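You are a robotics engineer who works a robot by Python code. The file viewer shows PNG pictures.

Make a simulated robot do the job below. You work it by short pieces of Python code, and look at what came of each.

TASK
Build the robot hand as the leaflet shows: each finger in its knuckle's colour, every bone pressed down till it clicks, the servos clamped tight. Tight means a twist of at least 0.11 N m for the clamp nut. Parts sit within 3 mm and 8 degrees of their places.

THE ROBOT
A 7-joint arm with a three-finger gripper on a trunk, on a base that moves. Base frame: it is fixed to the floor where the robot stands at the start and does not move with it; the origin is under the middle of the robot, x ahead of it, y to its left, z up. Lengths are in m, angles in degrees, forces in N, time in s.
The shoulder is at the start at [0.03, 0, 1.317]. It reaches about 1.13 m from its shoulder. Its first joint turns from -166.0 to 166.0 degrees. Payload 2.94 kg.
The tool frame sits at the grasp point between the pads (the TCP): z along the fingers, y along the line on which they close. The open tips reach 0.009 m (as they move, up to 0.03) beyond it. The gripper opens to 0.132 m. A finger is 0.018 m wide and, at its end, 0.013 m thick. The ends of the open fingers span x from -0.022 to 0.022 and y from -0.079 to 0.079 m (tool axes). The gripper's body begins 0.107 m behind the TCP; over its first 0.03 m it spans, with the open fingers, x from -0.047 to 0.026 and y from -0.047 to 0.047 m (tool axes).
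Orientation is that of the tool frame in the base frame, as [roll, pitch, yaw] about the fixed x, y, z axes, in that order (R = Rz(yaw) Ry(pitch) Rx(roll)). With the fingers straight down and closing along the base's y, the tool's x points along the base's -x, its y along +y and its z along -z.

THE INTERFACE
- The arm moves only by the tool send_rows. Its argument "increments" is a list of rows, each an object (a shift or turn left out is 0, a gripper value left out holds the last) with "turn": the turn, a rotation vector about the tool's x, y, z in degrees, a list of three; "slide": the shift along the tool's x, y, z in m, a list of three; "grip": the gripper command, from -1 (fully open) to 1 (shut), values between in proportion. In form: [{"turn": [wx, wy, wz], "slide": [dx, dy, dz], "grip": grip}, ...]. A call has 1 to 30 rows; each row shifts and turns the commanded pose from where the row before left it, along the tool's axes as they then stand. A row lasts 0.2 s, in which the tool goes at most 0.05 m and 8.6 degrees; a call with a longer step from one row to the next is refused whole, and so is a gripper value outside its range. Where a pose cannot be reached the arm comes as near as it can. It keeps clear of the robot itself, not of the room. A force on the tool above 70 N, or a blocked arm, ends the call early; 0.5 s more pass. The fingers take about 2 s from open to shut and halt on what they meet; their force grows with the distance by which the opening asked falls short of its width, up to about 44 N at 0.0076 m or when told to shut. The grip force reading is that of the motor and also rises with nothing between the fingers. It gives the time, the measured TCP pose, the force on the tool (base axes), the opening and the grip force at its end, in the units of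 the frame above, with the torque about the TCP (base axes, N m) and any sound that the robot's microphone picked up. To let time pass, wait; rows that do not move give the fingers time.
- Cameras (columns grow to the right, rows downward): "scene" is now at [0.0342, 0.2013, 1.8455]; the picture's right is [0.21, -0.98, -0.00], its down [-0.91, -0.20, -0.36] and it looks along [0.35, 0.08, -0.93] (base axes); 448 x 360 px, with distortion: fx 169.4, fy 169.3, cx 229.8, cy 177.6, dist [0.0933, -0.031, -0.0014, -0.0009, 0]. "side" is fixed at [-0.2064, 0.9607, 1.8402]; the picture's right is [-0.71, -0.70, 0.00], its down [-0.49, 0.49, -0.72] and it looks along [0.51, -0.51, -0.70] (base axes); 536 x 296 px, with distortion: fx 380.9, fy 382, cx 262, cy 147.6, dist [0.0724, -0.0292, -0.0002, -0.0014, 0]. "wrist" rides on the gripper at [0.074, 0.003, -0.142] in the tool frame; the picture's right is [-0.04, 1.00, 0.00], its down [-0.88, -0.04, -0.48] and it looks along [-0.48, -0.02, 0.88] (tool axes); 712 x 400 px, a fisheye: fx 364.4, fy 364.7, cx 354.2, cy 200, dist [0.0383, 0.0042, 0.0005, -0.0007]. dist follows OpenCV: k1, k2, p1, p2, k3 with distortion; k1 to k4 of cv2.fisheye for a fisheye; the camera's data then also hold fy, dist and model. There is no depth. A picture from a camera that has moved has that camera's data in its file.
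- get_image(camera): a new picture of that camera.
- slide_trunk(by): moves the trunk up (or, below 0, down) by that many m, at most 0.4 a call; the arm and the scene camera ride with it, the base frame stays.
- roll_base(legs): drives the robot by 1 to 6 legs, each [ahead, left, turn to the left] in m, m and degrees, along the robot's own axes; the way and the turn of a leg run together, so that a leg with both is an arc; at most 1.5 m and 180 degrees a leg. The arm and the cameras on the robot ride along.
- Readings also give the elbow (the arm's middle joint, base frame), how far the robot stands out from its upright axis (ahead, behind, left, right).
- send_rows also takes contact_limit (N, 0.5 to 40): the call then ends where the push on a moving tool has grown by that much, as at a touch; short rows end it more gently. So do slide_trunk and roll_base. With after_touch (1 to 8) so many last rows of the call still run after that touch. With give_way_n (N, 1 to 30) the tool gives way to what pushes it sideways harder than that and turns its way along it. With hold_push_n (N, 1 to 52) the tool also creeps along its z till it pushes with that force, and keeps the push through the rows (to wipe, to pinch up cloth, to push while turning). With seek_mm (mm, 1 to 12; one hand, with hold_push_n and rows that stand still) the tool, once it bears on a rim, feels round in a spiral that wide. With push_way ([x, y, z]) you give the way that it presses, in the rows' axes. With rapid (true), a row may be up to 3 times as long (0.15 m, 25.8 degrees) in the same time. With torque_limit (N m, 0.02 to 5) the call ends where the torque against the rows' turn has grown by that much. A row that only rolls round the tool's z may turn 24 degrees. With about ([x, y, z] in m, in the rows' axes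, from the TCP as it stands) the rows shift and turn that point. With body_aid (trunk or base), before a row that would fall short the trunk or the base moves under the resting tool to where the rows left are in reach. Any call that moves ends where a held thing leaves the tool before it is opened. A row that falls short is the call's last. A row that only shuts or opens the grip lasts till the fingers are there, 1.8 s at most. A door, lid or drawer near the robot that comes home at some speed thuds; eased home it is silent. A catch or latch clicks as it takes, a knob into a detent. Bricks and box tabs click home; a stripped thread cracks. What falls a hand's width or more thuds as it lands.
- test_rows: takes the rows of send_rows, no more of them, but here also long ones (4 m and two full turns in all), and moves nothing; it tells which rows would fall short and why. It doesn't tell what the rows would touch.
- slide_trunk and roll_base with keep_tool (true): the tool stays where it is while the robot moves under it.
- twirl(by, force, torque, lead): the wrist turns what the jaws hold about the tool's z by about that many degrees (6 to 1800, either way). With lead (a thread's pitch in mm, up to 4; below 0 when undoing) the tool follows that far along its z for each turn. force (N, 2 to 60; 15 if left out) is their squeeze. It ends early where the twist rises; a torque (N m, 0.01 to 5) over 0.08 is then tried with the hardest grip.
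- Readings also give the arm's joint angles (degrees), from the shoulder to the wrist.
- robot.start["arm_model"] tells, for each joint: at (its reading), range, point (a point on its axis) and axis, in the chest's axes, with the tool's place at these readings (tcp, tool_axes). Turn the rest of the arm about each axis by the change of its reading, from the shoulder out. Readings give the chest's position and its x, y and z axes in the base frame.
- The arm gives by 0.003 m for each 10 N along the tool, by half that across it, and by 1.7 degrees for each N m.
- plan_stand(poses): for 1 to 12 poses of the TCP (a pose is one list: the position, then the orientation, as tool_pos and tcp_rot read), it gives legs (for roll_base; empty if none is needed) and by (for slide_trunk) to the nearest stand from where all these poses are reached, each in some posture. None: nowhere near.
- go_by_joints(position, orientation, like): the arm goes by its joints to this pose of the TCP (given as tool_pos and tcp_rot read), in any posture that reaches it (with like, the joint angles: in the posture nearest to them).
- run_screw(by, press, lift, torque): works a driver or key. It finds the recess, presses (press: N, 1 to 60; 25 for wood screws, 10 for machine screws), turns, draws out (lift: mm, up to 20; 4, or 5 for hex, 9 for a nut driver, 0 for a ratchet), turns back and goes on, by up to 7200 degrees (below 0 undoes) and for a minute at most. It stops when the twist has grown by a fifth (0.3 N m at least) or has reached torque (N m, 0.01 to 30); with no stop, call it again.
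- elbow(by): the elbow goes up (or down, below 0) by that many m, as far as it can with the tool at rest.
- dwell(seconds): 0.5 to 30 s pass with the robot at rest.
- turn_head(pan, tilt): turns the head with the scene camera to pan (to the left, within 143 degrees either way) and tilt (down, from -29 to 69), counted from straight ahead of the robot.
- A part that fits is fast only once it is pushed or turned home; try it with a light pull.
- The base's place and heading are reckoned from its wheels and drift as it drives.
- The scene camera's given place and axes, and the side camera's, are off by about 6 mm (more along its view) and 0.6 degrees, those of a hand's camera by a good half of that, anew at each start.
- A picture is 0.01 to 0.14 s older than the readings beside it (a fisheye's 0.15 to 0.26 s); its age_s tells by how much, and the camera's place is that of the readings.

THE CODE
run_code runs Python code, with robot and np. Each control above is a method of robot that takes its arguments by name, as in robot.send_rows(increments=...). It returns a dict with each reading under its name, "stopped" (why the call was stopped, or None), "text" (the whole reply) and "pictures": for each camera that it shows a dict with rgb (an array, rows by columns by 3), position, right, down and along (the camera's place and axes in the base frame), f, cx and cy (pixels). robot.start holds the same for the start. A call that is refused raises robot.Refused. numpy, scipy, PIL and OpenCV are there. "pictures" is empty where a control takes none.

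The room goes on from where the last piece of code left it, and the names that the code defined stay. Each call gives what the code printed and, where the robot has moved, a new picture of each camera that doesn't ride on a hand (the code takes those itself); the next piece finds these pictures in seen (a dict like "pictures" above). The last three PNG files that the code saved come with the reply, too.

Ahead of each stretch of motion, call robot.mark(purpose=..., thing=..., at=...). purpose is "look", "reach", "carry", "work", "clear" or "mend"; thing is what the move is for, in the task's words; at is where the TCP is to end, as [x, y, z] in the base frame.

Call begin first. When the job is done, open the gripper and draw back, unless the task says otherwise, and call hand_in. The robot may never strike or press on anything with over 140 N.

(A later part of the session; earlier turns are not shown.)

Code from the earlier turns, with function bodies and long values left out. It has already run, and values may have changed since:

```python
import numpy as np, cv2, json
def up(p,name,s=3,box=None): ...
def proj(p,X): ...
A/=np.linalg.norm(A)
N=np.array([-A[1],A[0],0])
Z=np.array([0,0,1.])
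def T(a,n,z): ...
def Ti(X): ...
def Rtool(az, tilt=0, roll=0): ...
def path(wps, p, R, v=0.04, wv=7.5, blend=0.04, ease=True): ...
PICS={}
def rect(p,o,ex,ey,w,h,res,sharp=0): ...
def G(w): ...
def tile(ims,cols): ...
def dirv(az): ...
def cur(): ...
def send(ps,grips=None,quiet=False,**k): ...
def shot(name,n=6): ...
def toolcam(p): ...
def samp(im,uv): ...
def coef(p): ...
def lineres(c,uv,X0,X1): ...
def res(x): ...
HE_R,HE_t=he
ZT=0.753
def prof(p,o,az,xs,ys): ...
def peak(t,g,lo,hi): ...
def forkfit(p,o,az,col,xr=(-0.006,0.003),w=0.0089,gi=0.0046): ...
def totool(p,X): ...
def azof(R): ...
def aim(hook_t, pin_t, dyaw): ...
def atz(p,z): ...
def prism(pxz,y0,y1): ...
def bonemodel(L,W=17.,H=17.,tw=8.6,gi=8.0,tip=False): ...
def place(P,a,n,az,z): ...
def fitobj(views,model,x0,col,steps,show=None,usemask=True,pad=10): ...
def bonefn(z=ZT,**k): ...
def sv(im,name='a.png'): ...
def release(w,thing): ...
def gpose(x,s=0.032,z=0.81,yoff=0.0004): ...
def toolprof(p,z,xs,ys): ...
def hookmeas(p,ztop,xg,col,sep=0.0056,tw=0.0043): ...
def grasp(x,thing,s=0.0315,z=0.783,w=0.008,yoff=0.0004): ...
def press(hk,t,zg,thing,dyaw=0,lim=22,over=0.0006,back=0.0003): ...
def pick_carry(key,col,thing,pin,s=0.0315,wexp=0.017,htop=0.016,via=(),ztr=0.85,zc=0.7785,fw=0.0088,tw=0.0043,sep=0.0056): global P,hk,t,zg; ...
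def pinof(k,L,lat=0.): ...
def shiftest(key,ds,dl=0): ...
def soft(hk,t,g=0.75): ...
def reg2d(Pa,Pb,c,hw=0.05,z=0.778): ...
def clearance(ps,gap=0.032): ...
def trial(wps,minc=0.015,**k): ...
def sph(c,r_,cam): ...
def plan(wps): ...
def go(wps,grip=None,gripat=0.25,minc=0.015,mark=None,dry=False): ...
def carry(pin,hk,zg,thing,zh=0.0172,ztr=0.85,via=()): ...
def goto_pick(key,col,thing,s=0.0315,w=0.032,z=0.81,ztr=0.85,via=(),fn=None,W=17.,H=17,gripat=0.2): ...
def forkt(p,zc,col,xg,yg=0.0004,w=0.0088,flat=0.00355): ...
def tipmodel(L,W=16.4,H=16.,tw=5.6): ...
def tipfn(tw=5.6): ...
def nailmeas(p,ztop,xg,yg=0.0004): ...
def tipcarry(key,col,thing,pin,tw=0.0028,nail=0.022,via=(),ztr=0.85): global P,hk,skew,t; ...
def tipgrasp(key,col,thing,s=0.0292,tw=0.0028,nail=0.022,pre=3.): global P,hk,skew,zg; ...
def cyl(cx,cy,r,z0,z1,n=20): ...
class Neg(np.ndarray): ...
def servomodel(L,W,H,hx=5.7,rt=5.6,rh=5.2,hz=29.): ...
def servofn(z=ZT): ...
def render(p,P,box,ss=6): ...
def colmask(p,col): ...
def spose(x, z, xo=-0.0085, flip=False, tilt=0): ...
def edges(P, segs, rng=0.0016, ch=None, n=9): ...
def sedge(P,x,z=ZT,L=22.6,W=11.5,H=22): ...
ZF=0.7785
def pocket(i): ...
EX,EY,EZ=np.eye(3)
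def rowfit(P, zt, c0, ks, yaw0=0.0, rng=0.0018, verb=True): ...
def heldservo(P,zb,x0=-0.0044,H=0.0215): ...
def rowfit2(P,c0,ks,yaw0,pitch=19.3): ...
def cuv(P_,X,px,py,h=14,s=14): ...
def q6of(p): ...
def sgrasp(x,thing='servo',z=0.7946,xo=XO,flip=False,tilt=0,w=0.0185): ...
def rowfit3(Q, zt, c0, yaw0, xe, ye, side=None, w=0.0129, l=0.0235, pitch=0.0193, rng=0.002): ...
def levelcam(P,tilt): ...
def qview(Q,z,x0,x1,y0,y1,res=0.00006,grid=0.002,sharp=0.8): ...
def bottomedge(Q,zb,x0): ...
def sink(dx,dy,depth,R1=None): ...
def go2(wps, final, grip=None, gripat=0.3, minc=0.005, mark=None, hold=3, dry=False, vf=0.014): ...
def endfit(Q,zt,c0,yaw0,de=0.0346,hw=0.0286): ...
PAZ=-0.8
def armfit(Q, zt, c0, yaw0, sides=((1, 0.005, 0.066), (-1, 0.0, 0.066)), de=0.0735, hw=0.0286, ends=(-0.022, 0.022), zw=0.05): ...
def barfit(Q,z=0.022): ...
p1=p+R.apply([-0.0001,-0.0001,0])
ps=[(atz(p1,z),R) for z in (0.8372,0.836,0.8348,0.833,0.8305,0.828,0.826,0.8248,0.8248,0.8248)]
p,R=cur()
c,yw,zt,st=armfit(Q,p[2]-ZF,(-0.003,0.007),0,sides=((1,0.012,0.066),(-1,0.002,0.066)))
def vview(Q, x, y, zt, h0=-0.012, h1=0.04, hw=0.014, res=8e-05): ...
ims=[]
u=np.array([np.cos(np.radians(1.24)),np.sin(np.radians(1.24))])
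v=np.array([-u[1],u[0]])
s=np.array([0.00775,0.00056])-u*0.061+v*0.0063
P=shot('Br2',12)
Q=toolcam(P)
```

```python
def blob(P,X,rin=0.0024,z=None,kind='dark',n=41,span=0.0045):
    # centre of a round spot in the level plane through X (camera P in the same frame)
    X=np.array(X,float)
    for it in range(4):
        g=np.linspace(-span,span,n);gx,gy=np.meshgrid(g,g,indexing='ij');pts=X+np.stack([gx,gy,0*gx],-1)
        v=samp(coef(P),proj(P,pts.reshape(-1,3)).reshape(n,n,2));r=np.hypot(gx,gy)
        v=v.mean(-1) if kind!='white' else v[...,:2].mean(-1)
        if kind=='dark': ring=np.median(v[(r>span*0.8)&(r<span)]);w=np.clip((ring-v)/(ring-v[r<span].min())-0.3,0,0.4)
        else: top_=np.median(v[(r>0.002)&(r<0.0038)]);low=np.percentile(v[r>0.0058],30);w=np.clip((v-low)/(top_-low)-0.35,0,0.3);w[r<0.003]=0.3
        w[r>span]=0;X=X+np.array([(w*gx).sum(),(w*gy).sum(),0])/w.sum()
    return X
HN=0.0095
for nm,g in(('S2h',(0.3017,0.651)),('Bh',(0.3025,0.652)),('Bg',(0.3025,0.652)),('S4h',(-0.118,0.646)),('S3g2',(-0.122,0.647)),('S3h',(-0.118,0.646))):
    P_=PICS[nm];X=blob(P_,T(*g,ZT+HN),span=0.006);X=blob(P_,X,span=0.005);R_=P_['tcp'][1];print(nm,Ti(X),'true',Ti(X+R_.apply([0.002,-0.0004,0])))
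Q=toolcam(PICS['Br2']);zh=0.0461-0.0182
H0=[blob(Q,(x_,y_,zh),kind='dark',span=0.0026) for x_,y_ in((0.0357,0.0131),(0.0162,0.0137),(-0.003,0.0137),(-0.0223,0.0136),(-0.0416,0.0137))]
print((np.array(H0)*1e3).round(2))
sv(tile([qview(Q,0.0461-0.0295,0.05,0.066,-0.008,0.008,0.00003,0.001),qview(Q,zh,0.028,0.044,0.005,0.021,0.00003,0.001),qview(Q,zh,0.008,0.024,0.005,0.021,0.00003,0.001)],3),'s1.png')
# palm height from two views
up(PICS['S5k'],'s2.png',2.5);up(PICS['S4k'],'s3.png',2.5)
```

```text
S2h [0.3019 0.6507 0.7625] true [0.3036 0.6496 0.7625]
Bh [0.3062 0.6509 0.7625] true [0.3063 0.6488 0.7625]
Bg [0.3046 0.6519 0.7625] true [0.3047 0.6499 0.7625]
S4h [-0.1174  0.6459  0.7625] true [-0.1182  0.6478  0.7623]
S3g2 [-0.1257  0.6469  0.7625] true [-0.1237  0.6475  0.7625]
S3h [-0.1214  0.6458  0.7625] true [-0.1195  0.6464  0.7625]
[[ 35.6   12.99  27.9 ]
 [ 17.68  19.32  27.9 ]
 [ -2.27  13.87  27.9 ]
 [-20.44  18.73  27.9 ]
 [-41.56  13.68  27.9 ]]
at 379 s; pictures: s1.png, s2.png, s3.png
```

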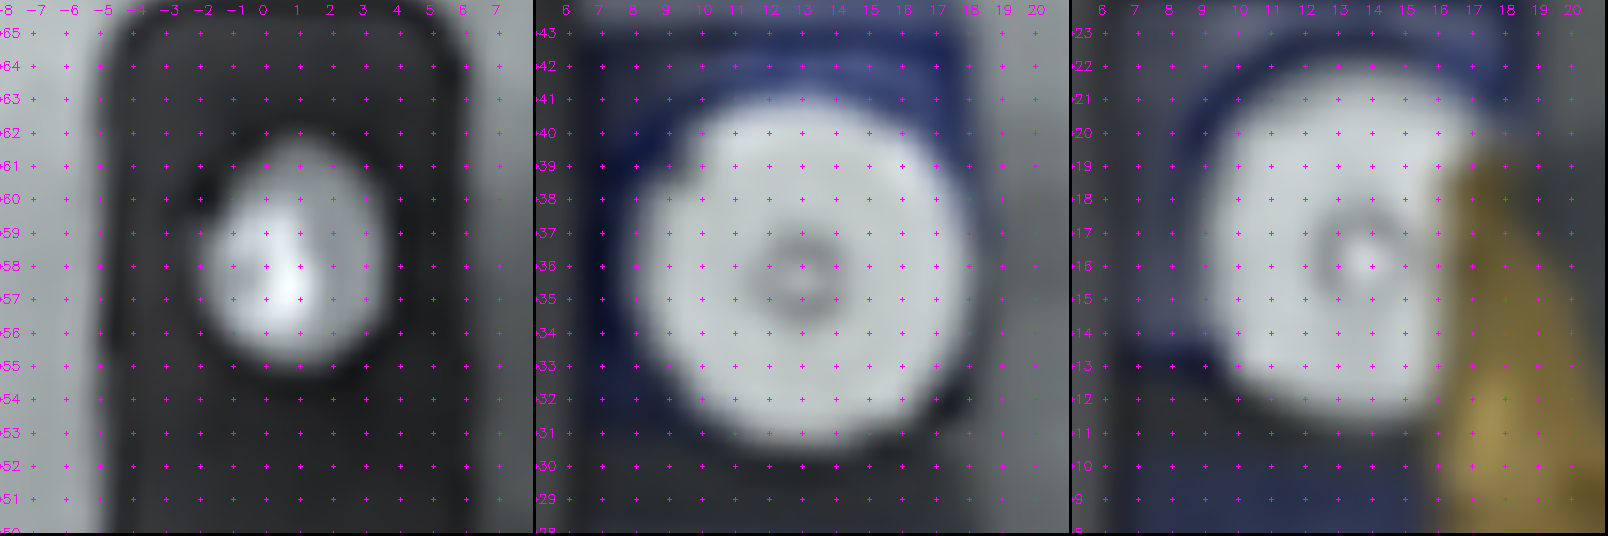

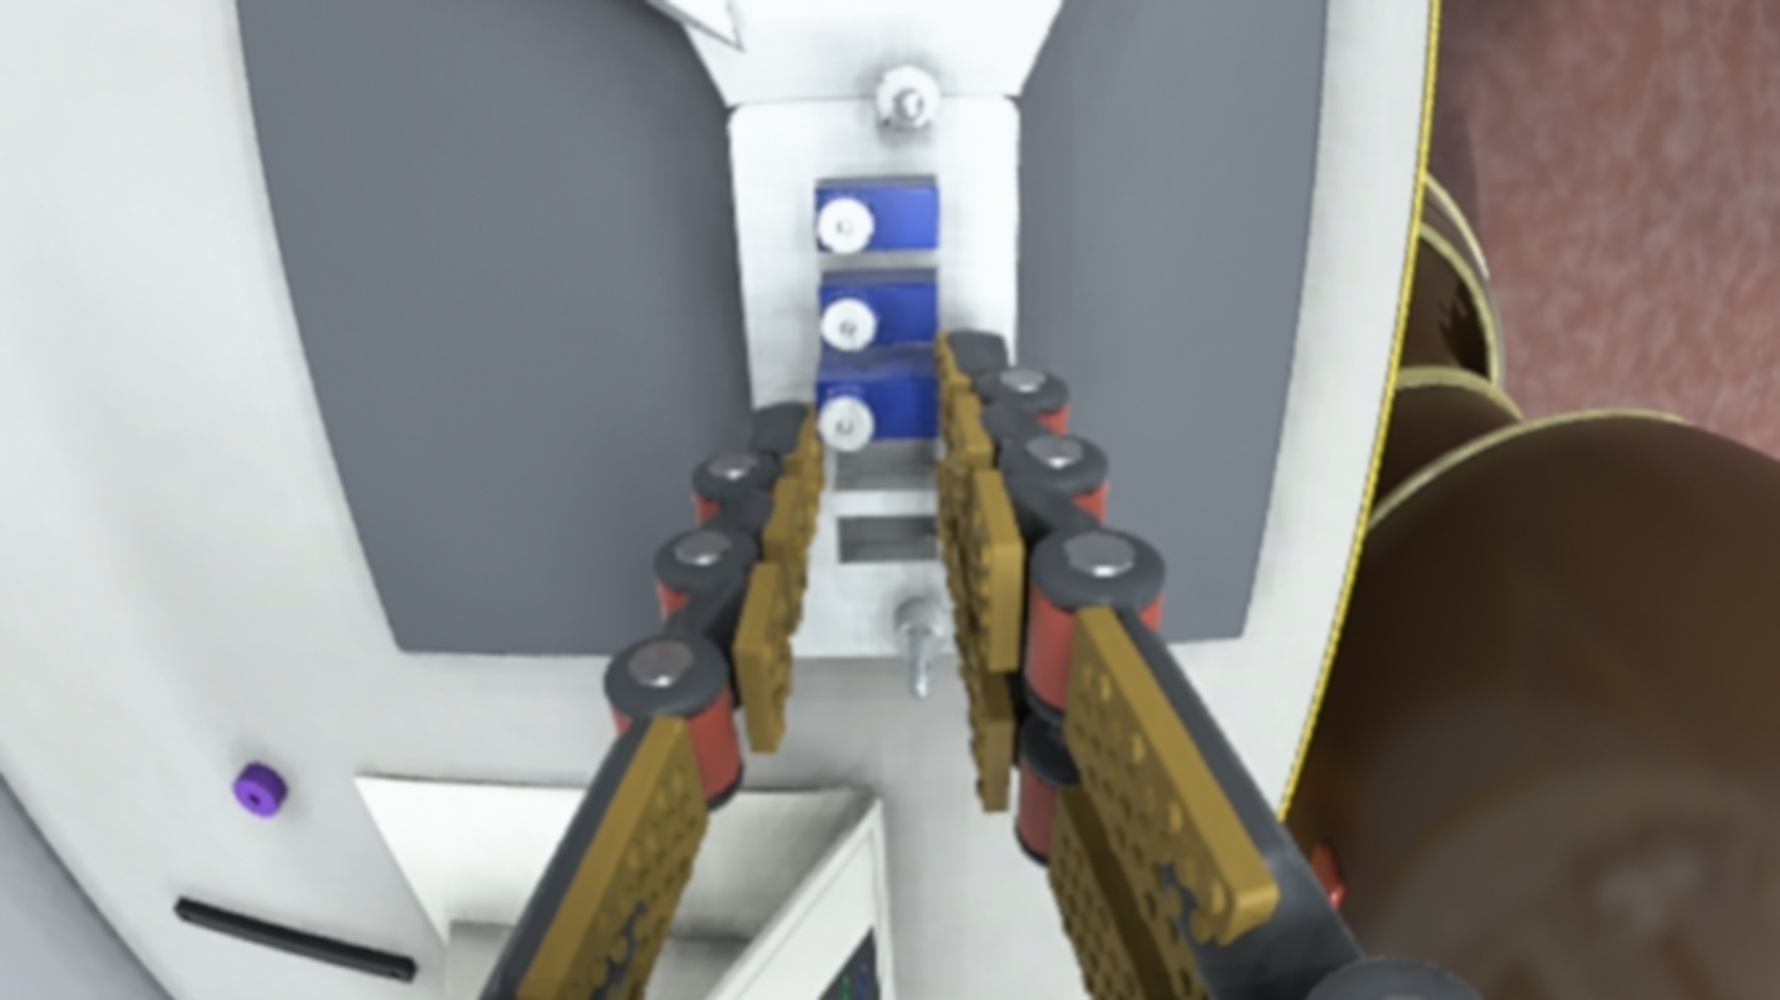

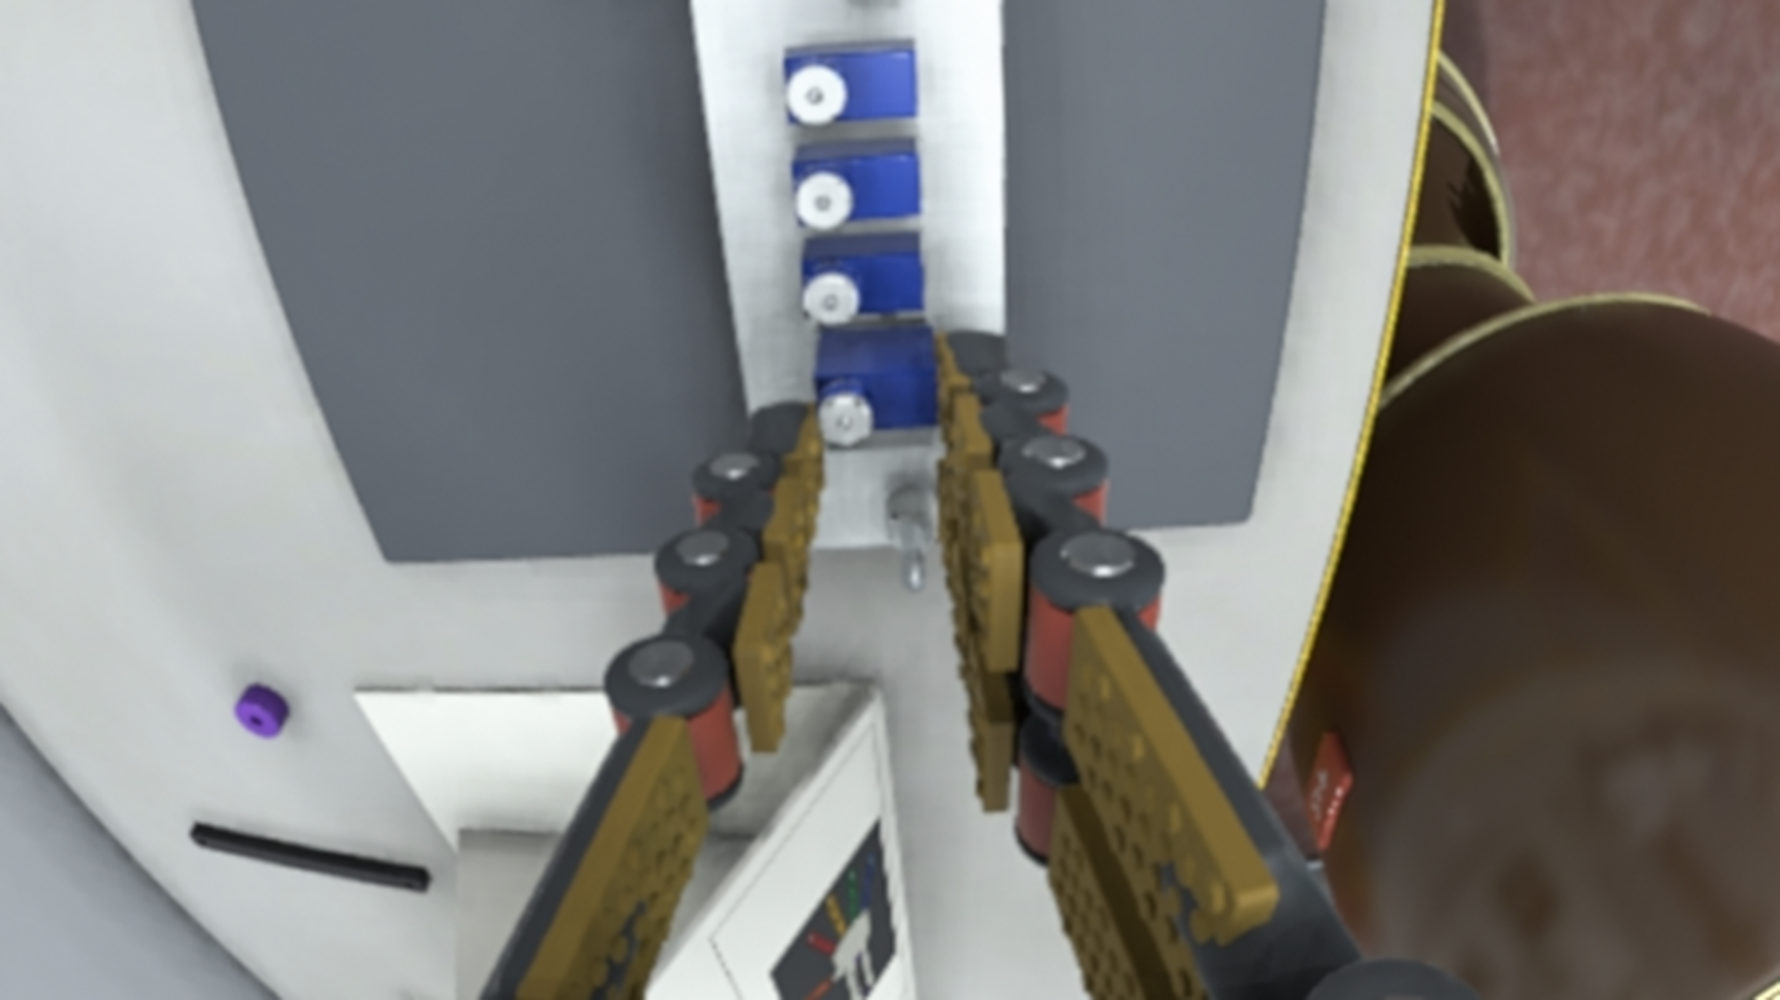

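```python
AX=np.array([-0.002,0.0005])
p,R=cur();R1=Rtool(180);p1=T(0.3045,0.6495,0.7945)
wps=[(atz(p,0.872),R),(T(0.43,0.62,0.875),Rtool(100)),(atz(p1,0.85)+N*0.01,R1),(atz(p1,0.82),R1)]
go2(wps,(p1,R1),grip=G(0.032),mark=dict(purpose='reach',thing='clamp nut',at=p1.tolist()))
P=shot('N1h');up(P,'s1.png',2.5);p,R=cur();Q=toolcam(P)
zt=p[2]-ZT-HN;X=blob(Q,(-0.002,0,zt),span=0.007);X=blob(Q,X,span=0.005);print(X*1e3)
sv(tile([qview(Q,z,-0.02,0.02,-0.02,0.02,0.00005) for z in(zt,zt+HN)],2),'s2.png')
```

```text
30  0.046 8.3 every row is in reach {'leaflet': (0.043, 'hand', [0.3, 0.65, 0.81]), 'wall': (0.165, 'finger', [0.31, 0.66, 0.85]), 'reach': 0.628}
t 385.2 anz [0.3033 0.6489 0.7938] cmd [0.3042 0.6494 0.7943] rot [180.0, -0.1, -37.0] F [ 0.3 -0.2 -0.3] Tq [-0.04 -0.   -0.01] gap 0.032 gf 0.0 q [15.6, 27.8, 33.9, 79.5, -0.1, 38.5, -100.8]
  >> mean force: [0.24, -0.01, 0.01]
[-3.6463 -0.2392 31.825 ]
at 385 s; pictures: scene, side, s1.png, s2.png
```

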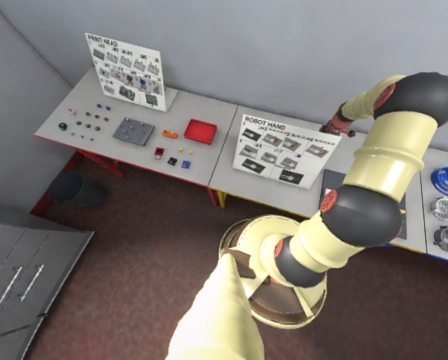

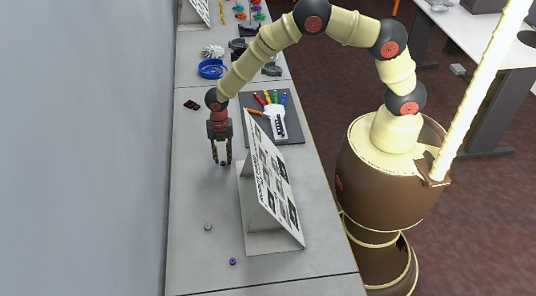

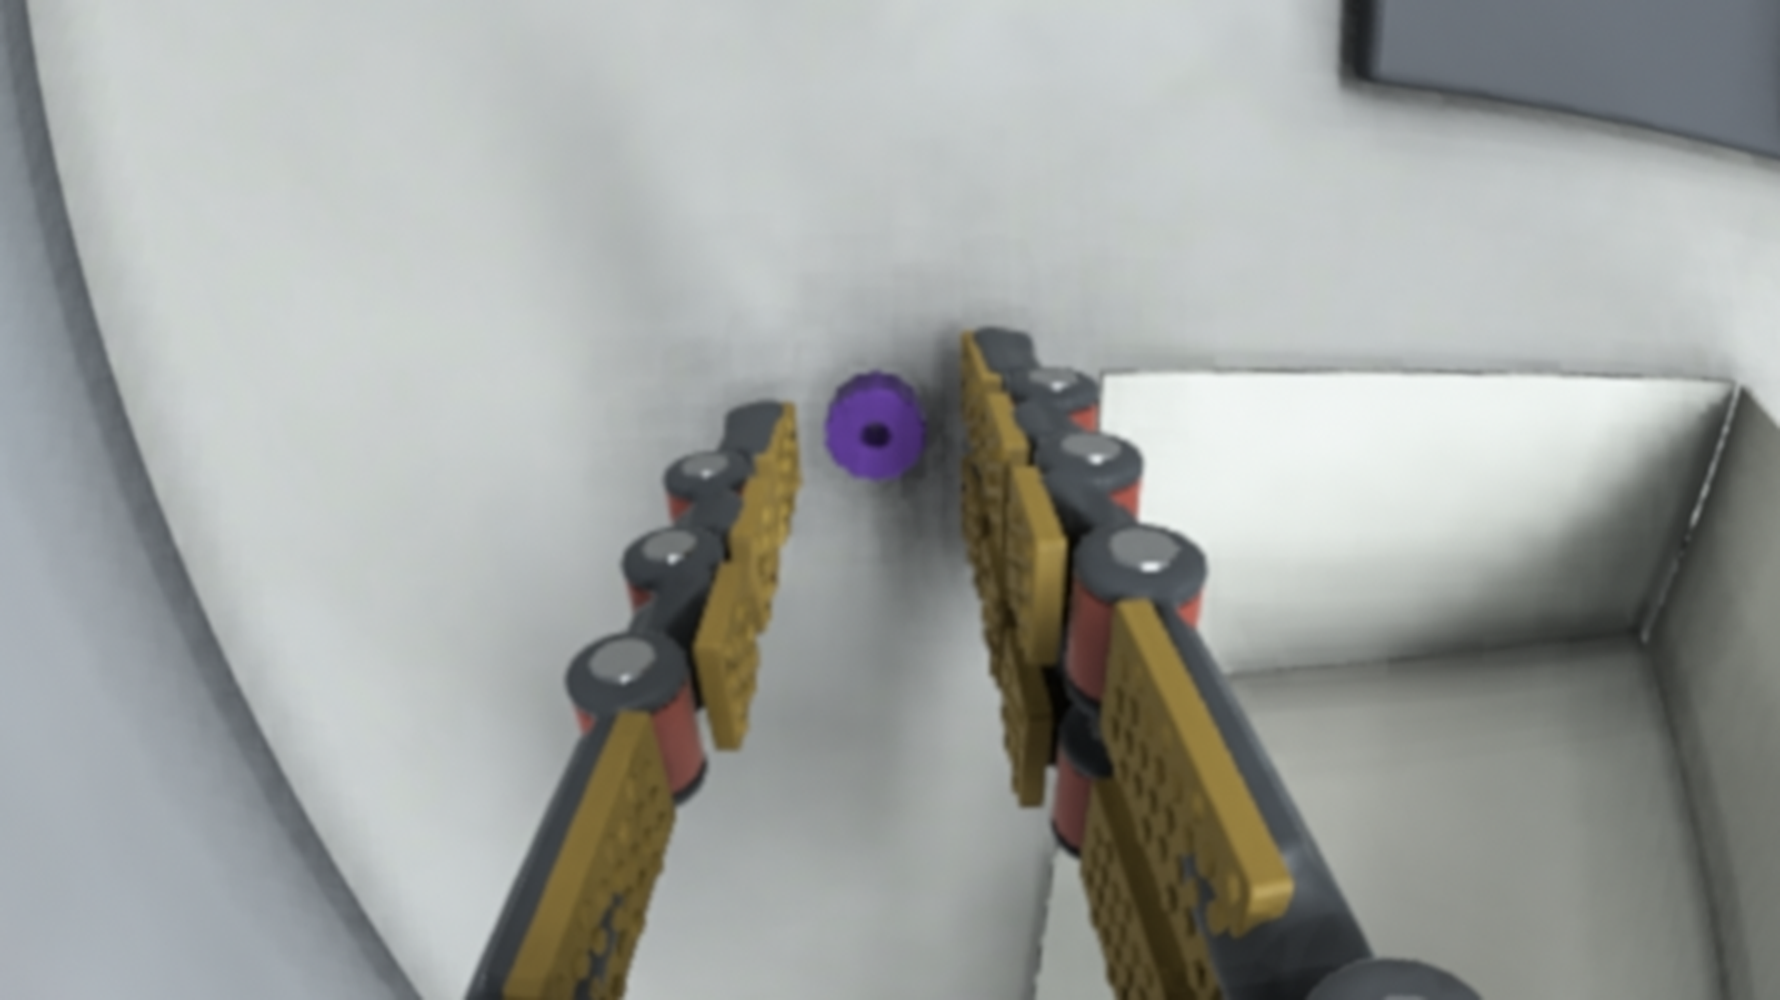

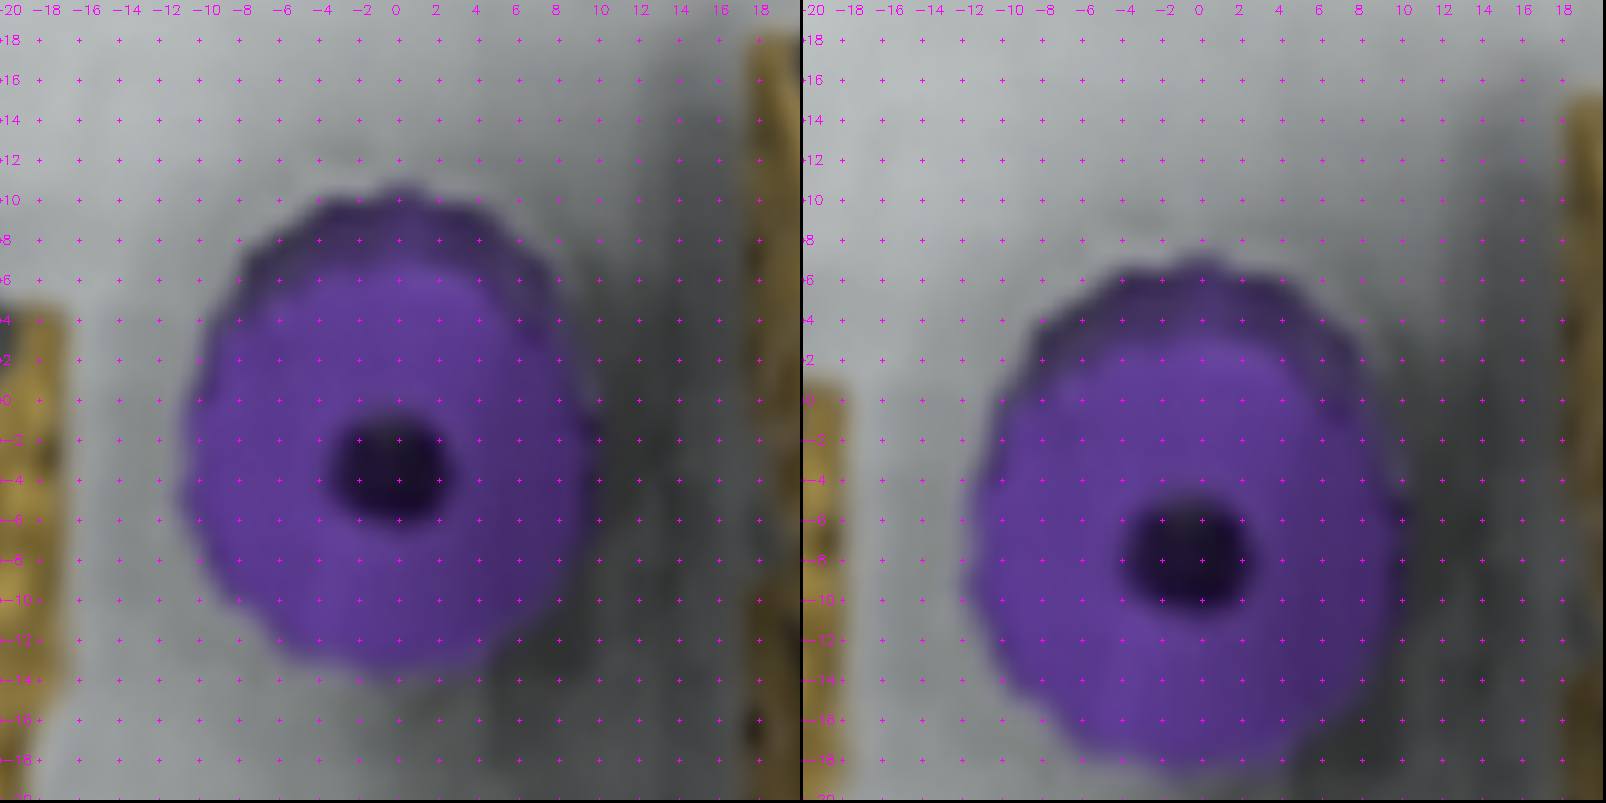

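```python
HN=0.0105
def nutgrasp(X,zg=0.7825):
    p,R=cur();p1=atz(p+R.apply([X[0]-AX[0],X[1]-AX[1],0]),zg)
    robot.mark(purpose='reach',thing='clamp nut',at=p1.tolist())
    ps=path([(p1,R)],p,R,v=0.006,ease=False);send(ps+[ps[-1]]*3,[G(0.027)]+[None]*(len(ps)+2),quiet=True)
    P=shot('Nl');p,R=cur();Q=toolcam(P);zt=p[2]-ZT-HN;X=blob(Q,(-0.002,0,zt),span=0.006);X=blob(Q,X,span=0.005);print('low',X*1e3)
    d=X[:2]-AX;pre=[]
    if abs(d[0])>0.0007: p=p+R.apply([0.8*d[0],0.8*d[1],0]);pre=[(p,R)]*2
    send(pre+[(p,R)]*3,[None]*len(pre)+[G(0.014),None,None])
X=blob(Q,(-0.003,0,p[2]-ZT-HN),span=0.005);print(X*1e3)
nutgrasp(X)
P=shot('N1g');p,R=cur();Q=toolcam(P);zt=p[2]-ZT-HN;X=blob(Q,(-0.002,0,zt),span=0.006);X=blob(Q,X,span=0.005);print(X*1e3)
sv(tile([qview(Q,z,-0.02,0.02,-0.02,0.02,0.00005) for z in(zt,zt+HN)],2),'s2.png')
```

```text
[-3.1948 -0.2114 30.825 ]
low [-1.605  -0.0384 19.15  ]
t 387.6 anz [0.3026 0.6497 0.7832] cmd [0.3028 0.6499 0.7828] rot [-179.7, 0.1, -37.0] F [-0.2  0.5 -0.5] Tq [0.02 0.   0.05] gap 0.0192 gf 24.2 q [15.6, 28.6, 34.3, 79.2, 0.3, 37.4, -101.1]
  >> mean force: [0.16, 0.2, 0.15]
[-2.1975  2.0049 19.2875]
at 388 s; pictures: scene, side, s2.png
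```

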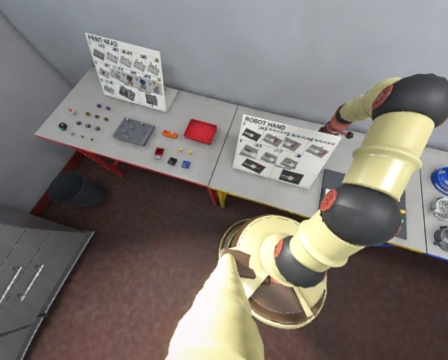

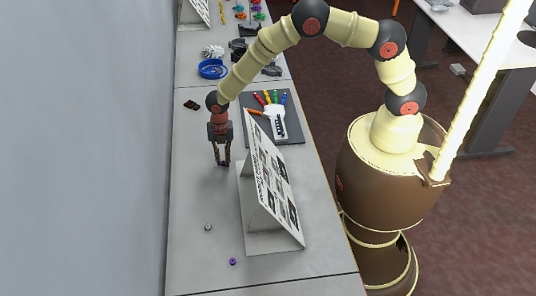

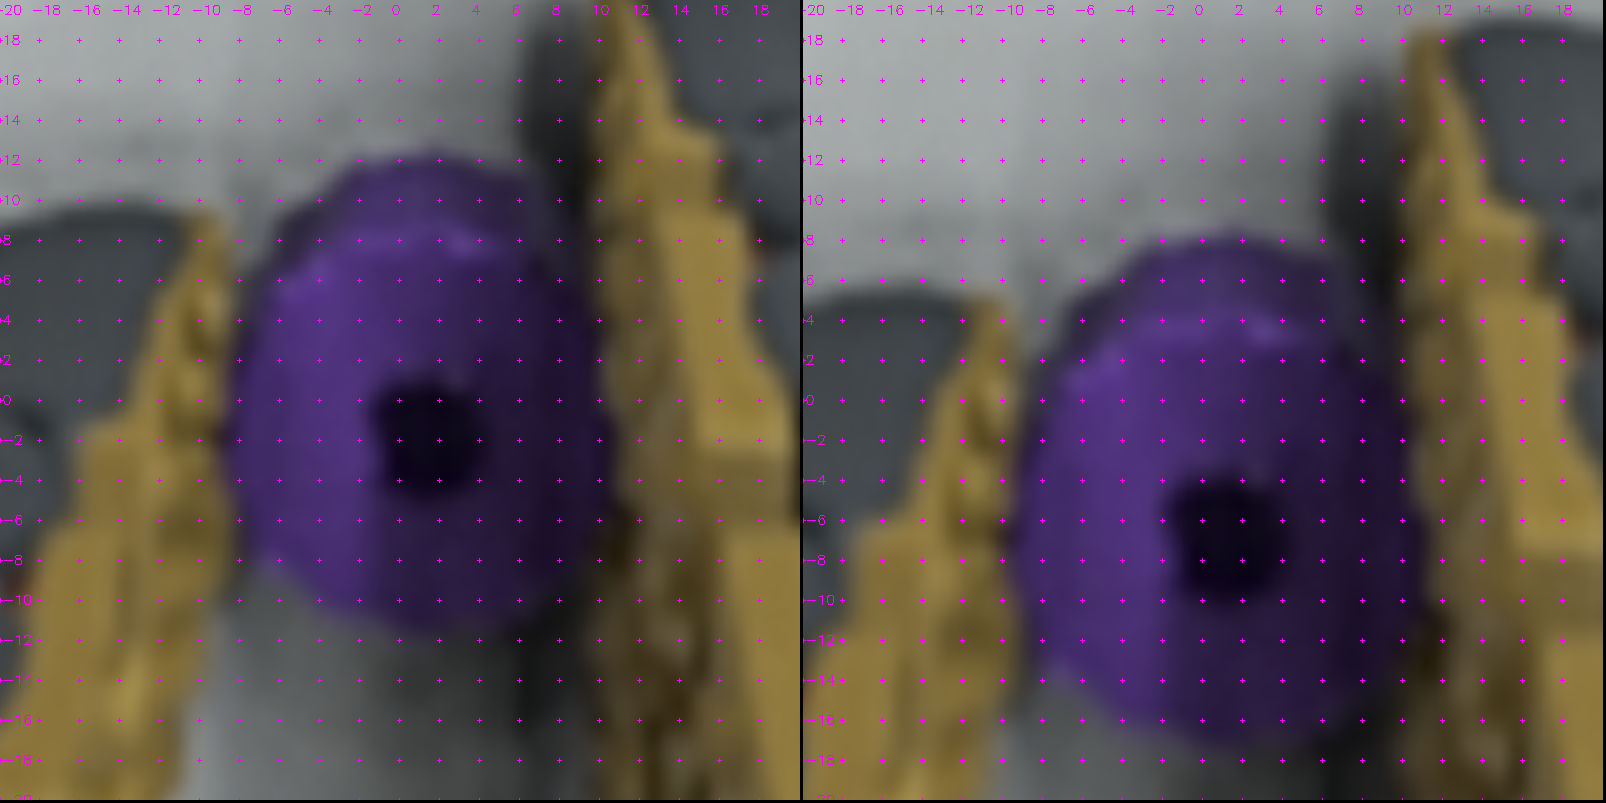

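```python
NT=np.array([-0.0019,0.0014]);ZB=0.0298
ST={-1:T(0.3976,0.3973,ZF+0.030)};ST[1]=ST[-1]+dirv(PAZ)*0.122
p,R=cur();R1=Rtool(180+PAZ)
p1=ST[-1]+Z*0.004-R1.apply([NT[0]-AX[0],NT[1]-AX[1],ZB])
wps=[(atz(p,0.85)+N*0.008,R),(T(0.42,0.63,0.875),R1),(atz(p1,0.89)+A*0.012,R1),(atz(p1,0.862),R1)]
go2(wps,(p1,R1),mark=dict(purpose='carry',thing='clamp nut',at=p1.tolist()),vf=0.011)
P=shot('N1k');up(P,'s1.png',2.5);p,R=cur();Q=toolcam(P)
sv(tile([qview(Q,z,-0.03,0.085,-0.04,0.035,0.0001,0.005) for z in(p[2]-ZF-0.0182,p[2]-ZF)],2),'s2.png')
```

```text
18  0.04 7.5 every row is in reach {'leaflet': (0.045, 'hand', [0.34, 0.65, 0.86]), 'wall': (0.167, 'finger', [0.31, 0.65, 0.84]), 'reach': 0.627}
t 391.3 anz [0.3976 0.3974 0.8437] cmd [0.3975 0.398  0.8427] rot [-179.9, 0.1, -37.7] F [-0.1 -0.4 -1.3] Tq [-0.02 -0.03  0.02] gap 0.0192 gf 24.3 q [35.5, -0.4, 42.2, 110.1, 0.6, 27.9, -120.3]
  >> mean force: [0.41, -0.1, -0.34]
at 391 s; pictures: scene, side, s1.png, s2.png
```

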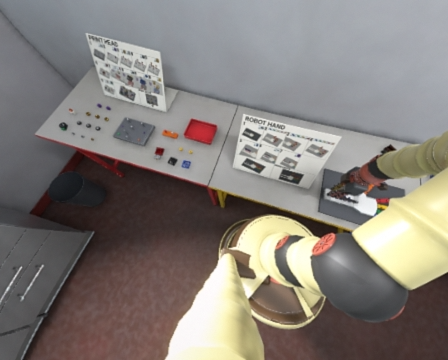

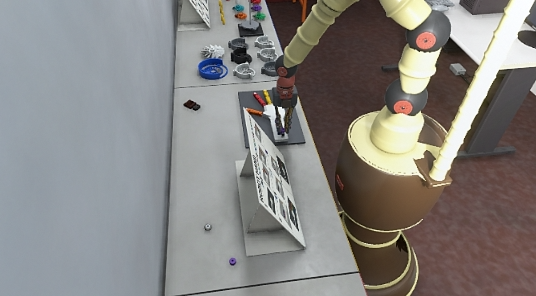

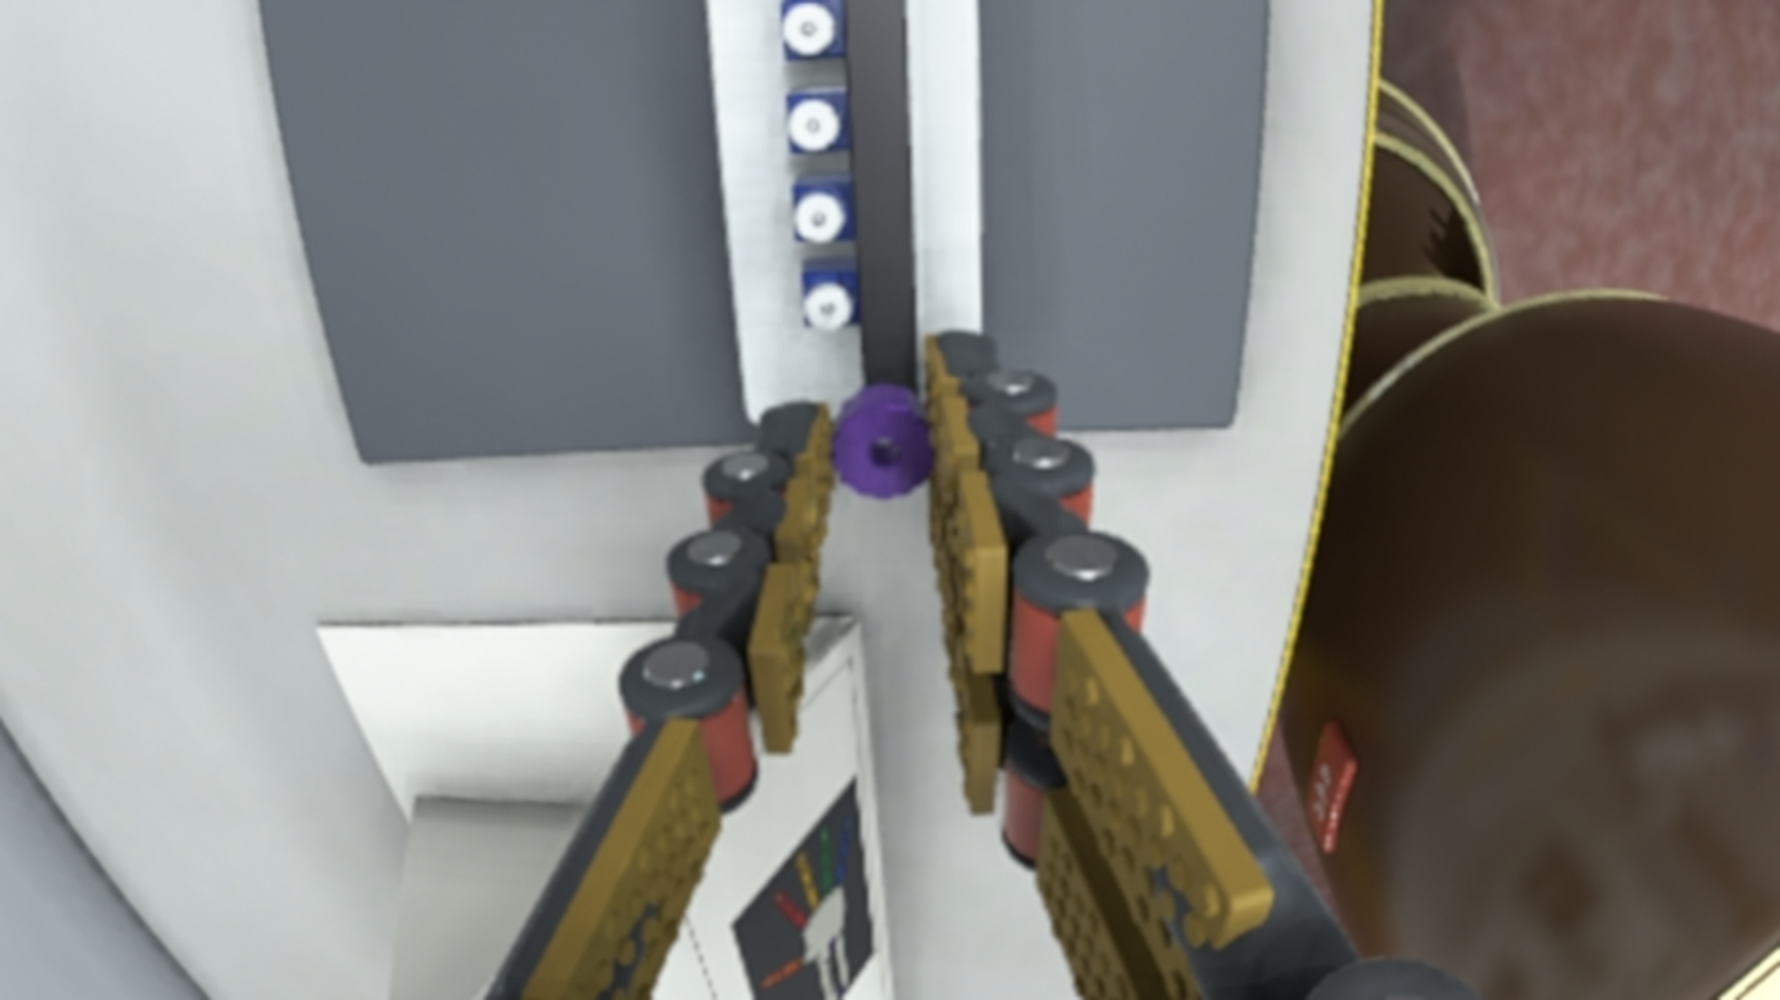

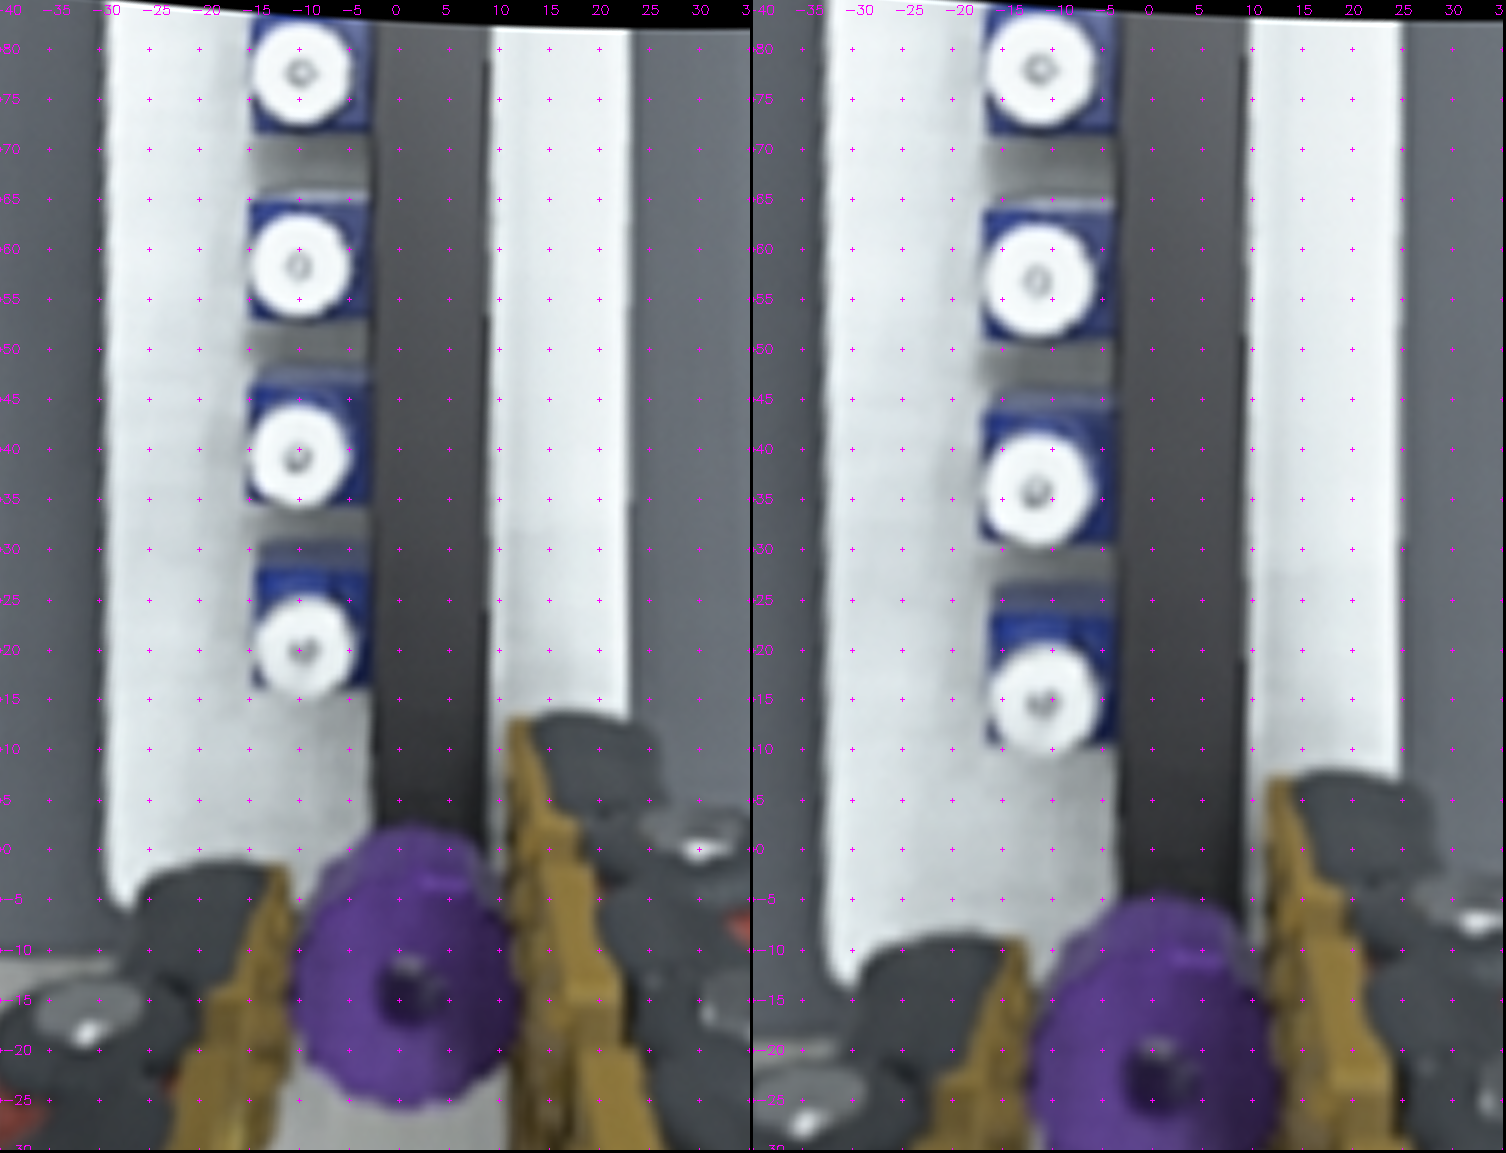

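```python
HORN=np.array([(-38.7,5.5),(-19.3,6.2),(-0.05,6.2),(19.2,6.0),(38.5,5.9)])*1e-3 # (toward +A, toward +N) from the middle pocket
STUD={-1:np.array([-0.0609,-0.0065]),1:np.array([0.0610,-0.0064])}
def hornfit(P,idx,stud,guess=None,verb=True):
    # returns the stud's place in the tool frame, and the depth of the forearm's top
    Q=toolcam(P);p,R=P['tcp'];mid=ST[-1]-dirv(PAZ)*STUD[-1][0]-dirv(PAZ+90)*STUD[-1][1]
    M=np.array([R.inv().apply(dirv(PAZ))[:2],R.inv().apply(dirv(PAZ+90))[:2]]);o=R.inv().apply(mid-p)[:2]+AX
    if guess is not None: o=o+guess
    zh=p[2]-ZF-0.0182;obs=[]
    for i in idx:
        g=o+HORN[i]@M;X=blob(Q,(g[0],g[1],zh),kind='white',span=0.0075);X=blob(Q,X,kind='dark',span=0.0026);obs.append(X[:2])
    obs=np.array(obs);m=HORN[list(idx)]@M;zc=lambda a:a[:,0]+1j*a[:,1]
    a_,b_=zc(m),zc(obs);k=np.vdot(a_-a_.mean(),b_-b_.mean())/np.vdot(a_-a_.mean(),a_-a_.mean());res=b_-b_.mean()-k*(a_-a_.mean())
    s=zc((STUD[stud]@M)[None])[0];C=HE_t[0]+1j*HE_t[1];out=[]
    for sc in(1.0,abs(k)):
        cen=C+(b_.mean()-C)/sc;q=cen+k/abs(k)*(s-a_.mean());out.append(np.array([q.real,q.imag]))
    zf=HE_t[2]+(zh-HE_t[2])/abs(k)+0.0182
    if verb: print('stud',(out[0]*1e3).round(2),'scaled',(out[1]*1e3).round(2),'yaw %.2f'%np.degrees(np.angle(k)),'zf %.1f kin %.1f'%(zf*1e3,(zh+0.0182)*1e3),'res',(np.abs(res)*1e3).round(2))
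    return (out[0]+out[1])/2,zf
s,zf=hornfit(P,(0,1,2,3),-1)
for sg,y0 in((1,0.0249),(-1,-0.0325)):
    e=y0+edges(Q,[(np.array([0.012,y0,p[2]-ZF]),np.array([0.075,y0,p[2]-ZF]),EY,-sg)],0.002,n=21)[0];print(np.polyfit(np.linspace(0.012,0.075,21),e,1)*[57.3,1e3])
def circ(Q,X,r,sg,angs,ch=None,rng=0.0012):
    X=np.array(X,float)
    for it in range(3):
        D_=np.c_[np.cos(np.radians(angs)),np.sin(np.radians(angs)),0*angs]
        e=np.array([o[0] for o in edges(Q,[(X+d*r,X+d*r,d,sg) for d in D_],rng,ch,n=1)])
        s_=np.linalg.lstsq(np.c_[D_[:,:2],np.ones(len(e))],e,rcond=None)[0];X[:2]+=s_[:2];r+=s_[2]
    return X,r,np.std(e)
X,r_,e_=circ(Q,(-0.0019,0.0014,0.0193),0.0028,1,np.arange(0,360,15.),[0,0,1]);print(X*1e3,r_*1e3,e_*1e3)
X,r_,e_=circ(Q,(-0.0019,0.0014,0.0193),0.0101,1,np.arange(120,241,6.),[0,1,0]);print(X*1e3,r_*1e3,e_*1e3)
X,r_,e_=circ(Q,(-0.0019,0.0014,0.0298),0.0101,1,np.r_[np.arange(-60,61,6.)],[0,1,-1]);print(X*1e3,r_*1e3,e_*1e3)
sv(tile([qview(Q,z,-0.016,0.016,-0.014,0.016,0.00005) for z in(0.0193,0.0298)],2),'s2.png')
```

```text
stud [-1.86 -2.4 ] scaled [1.45 0.14] yaw 0.77 zf 38.8 kin 64.2 res [1.2  2.98 2.37 0.6 ]
[ 0.3462 24.3633]
[ -0.0017 -32.6371]
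[-2.2095  1.0831 19.3   ] 2.535843346379153 0.45946980595166714
[-0.2928  1.6043 19.3   ] 11.184570356156692 0.389914406367105
[-1.2197  1.607  29.8   ] 9.762118626547938 0.22219066892245476
at 391 s; pictures: s2.png
```

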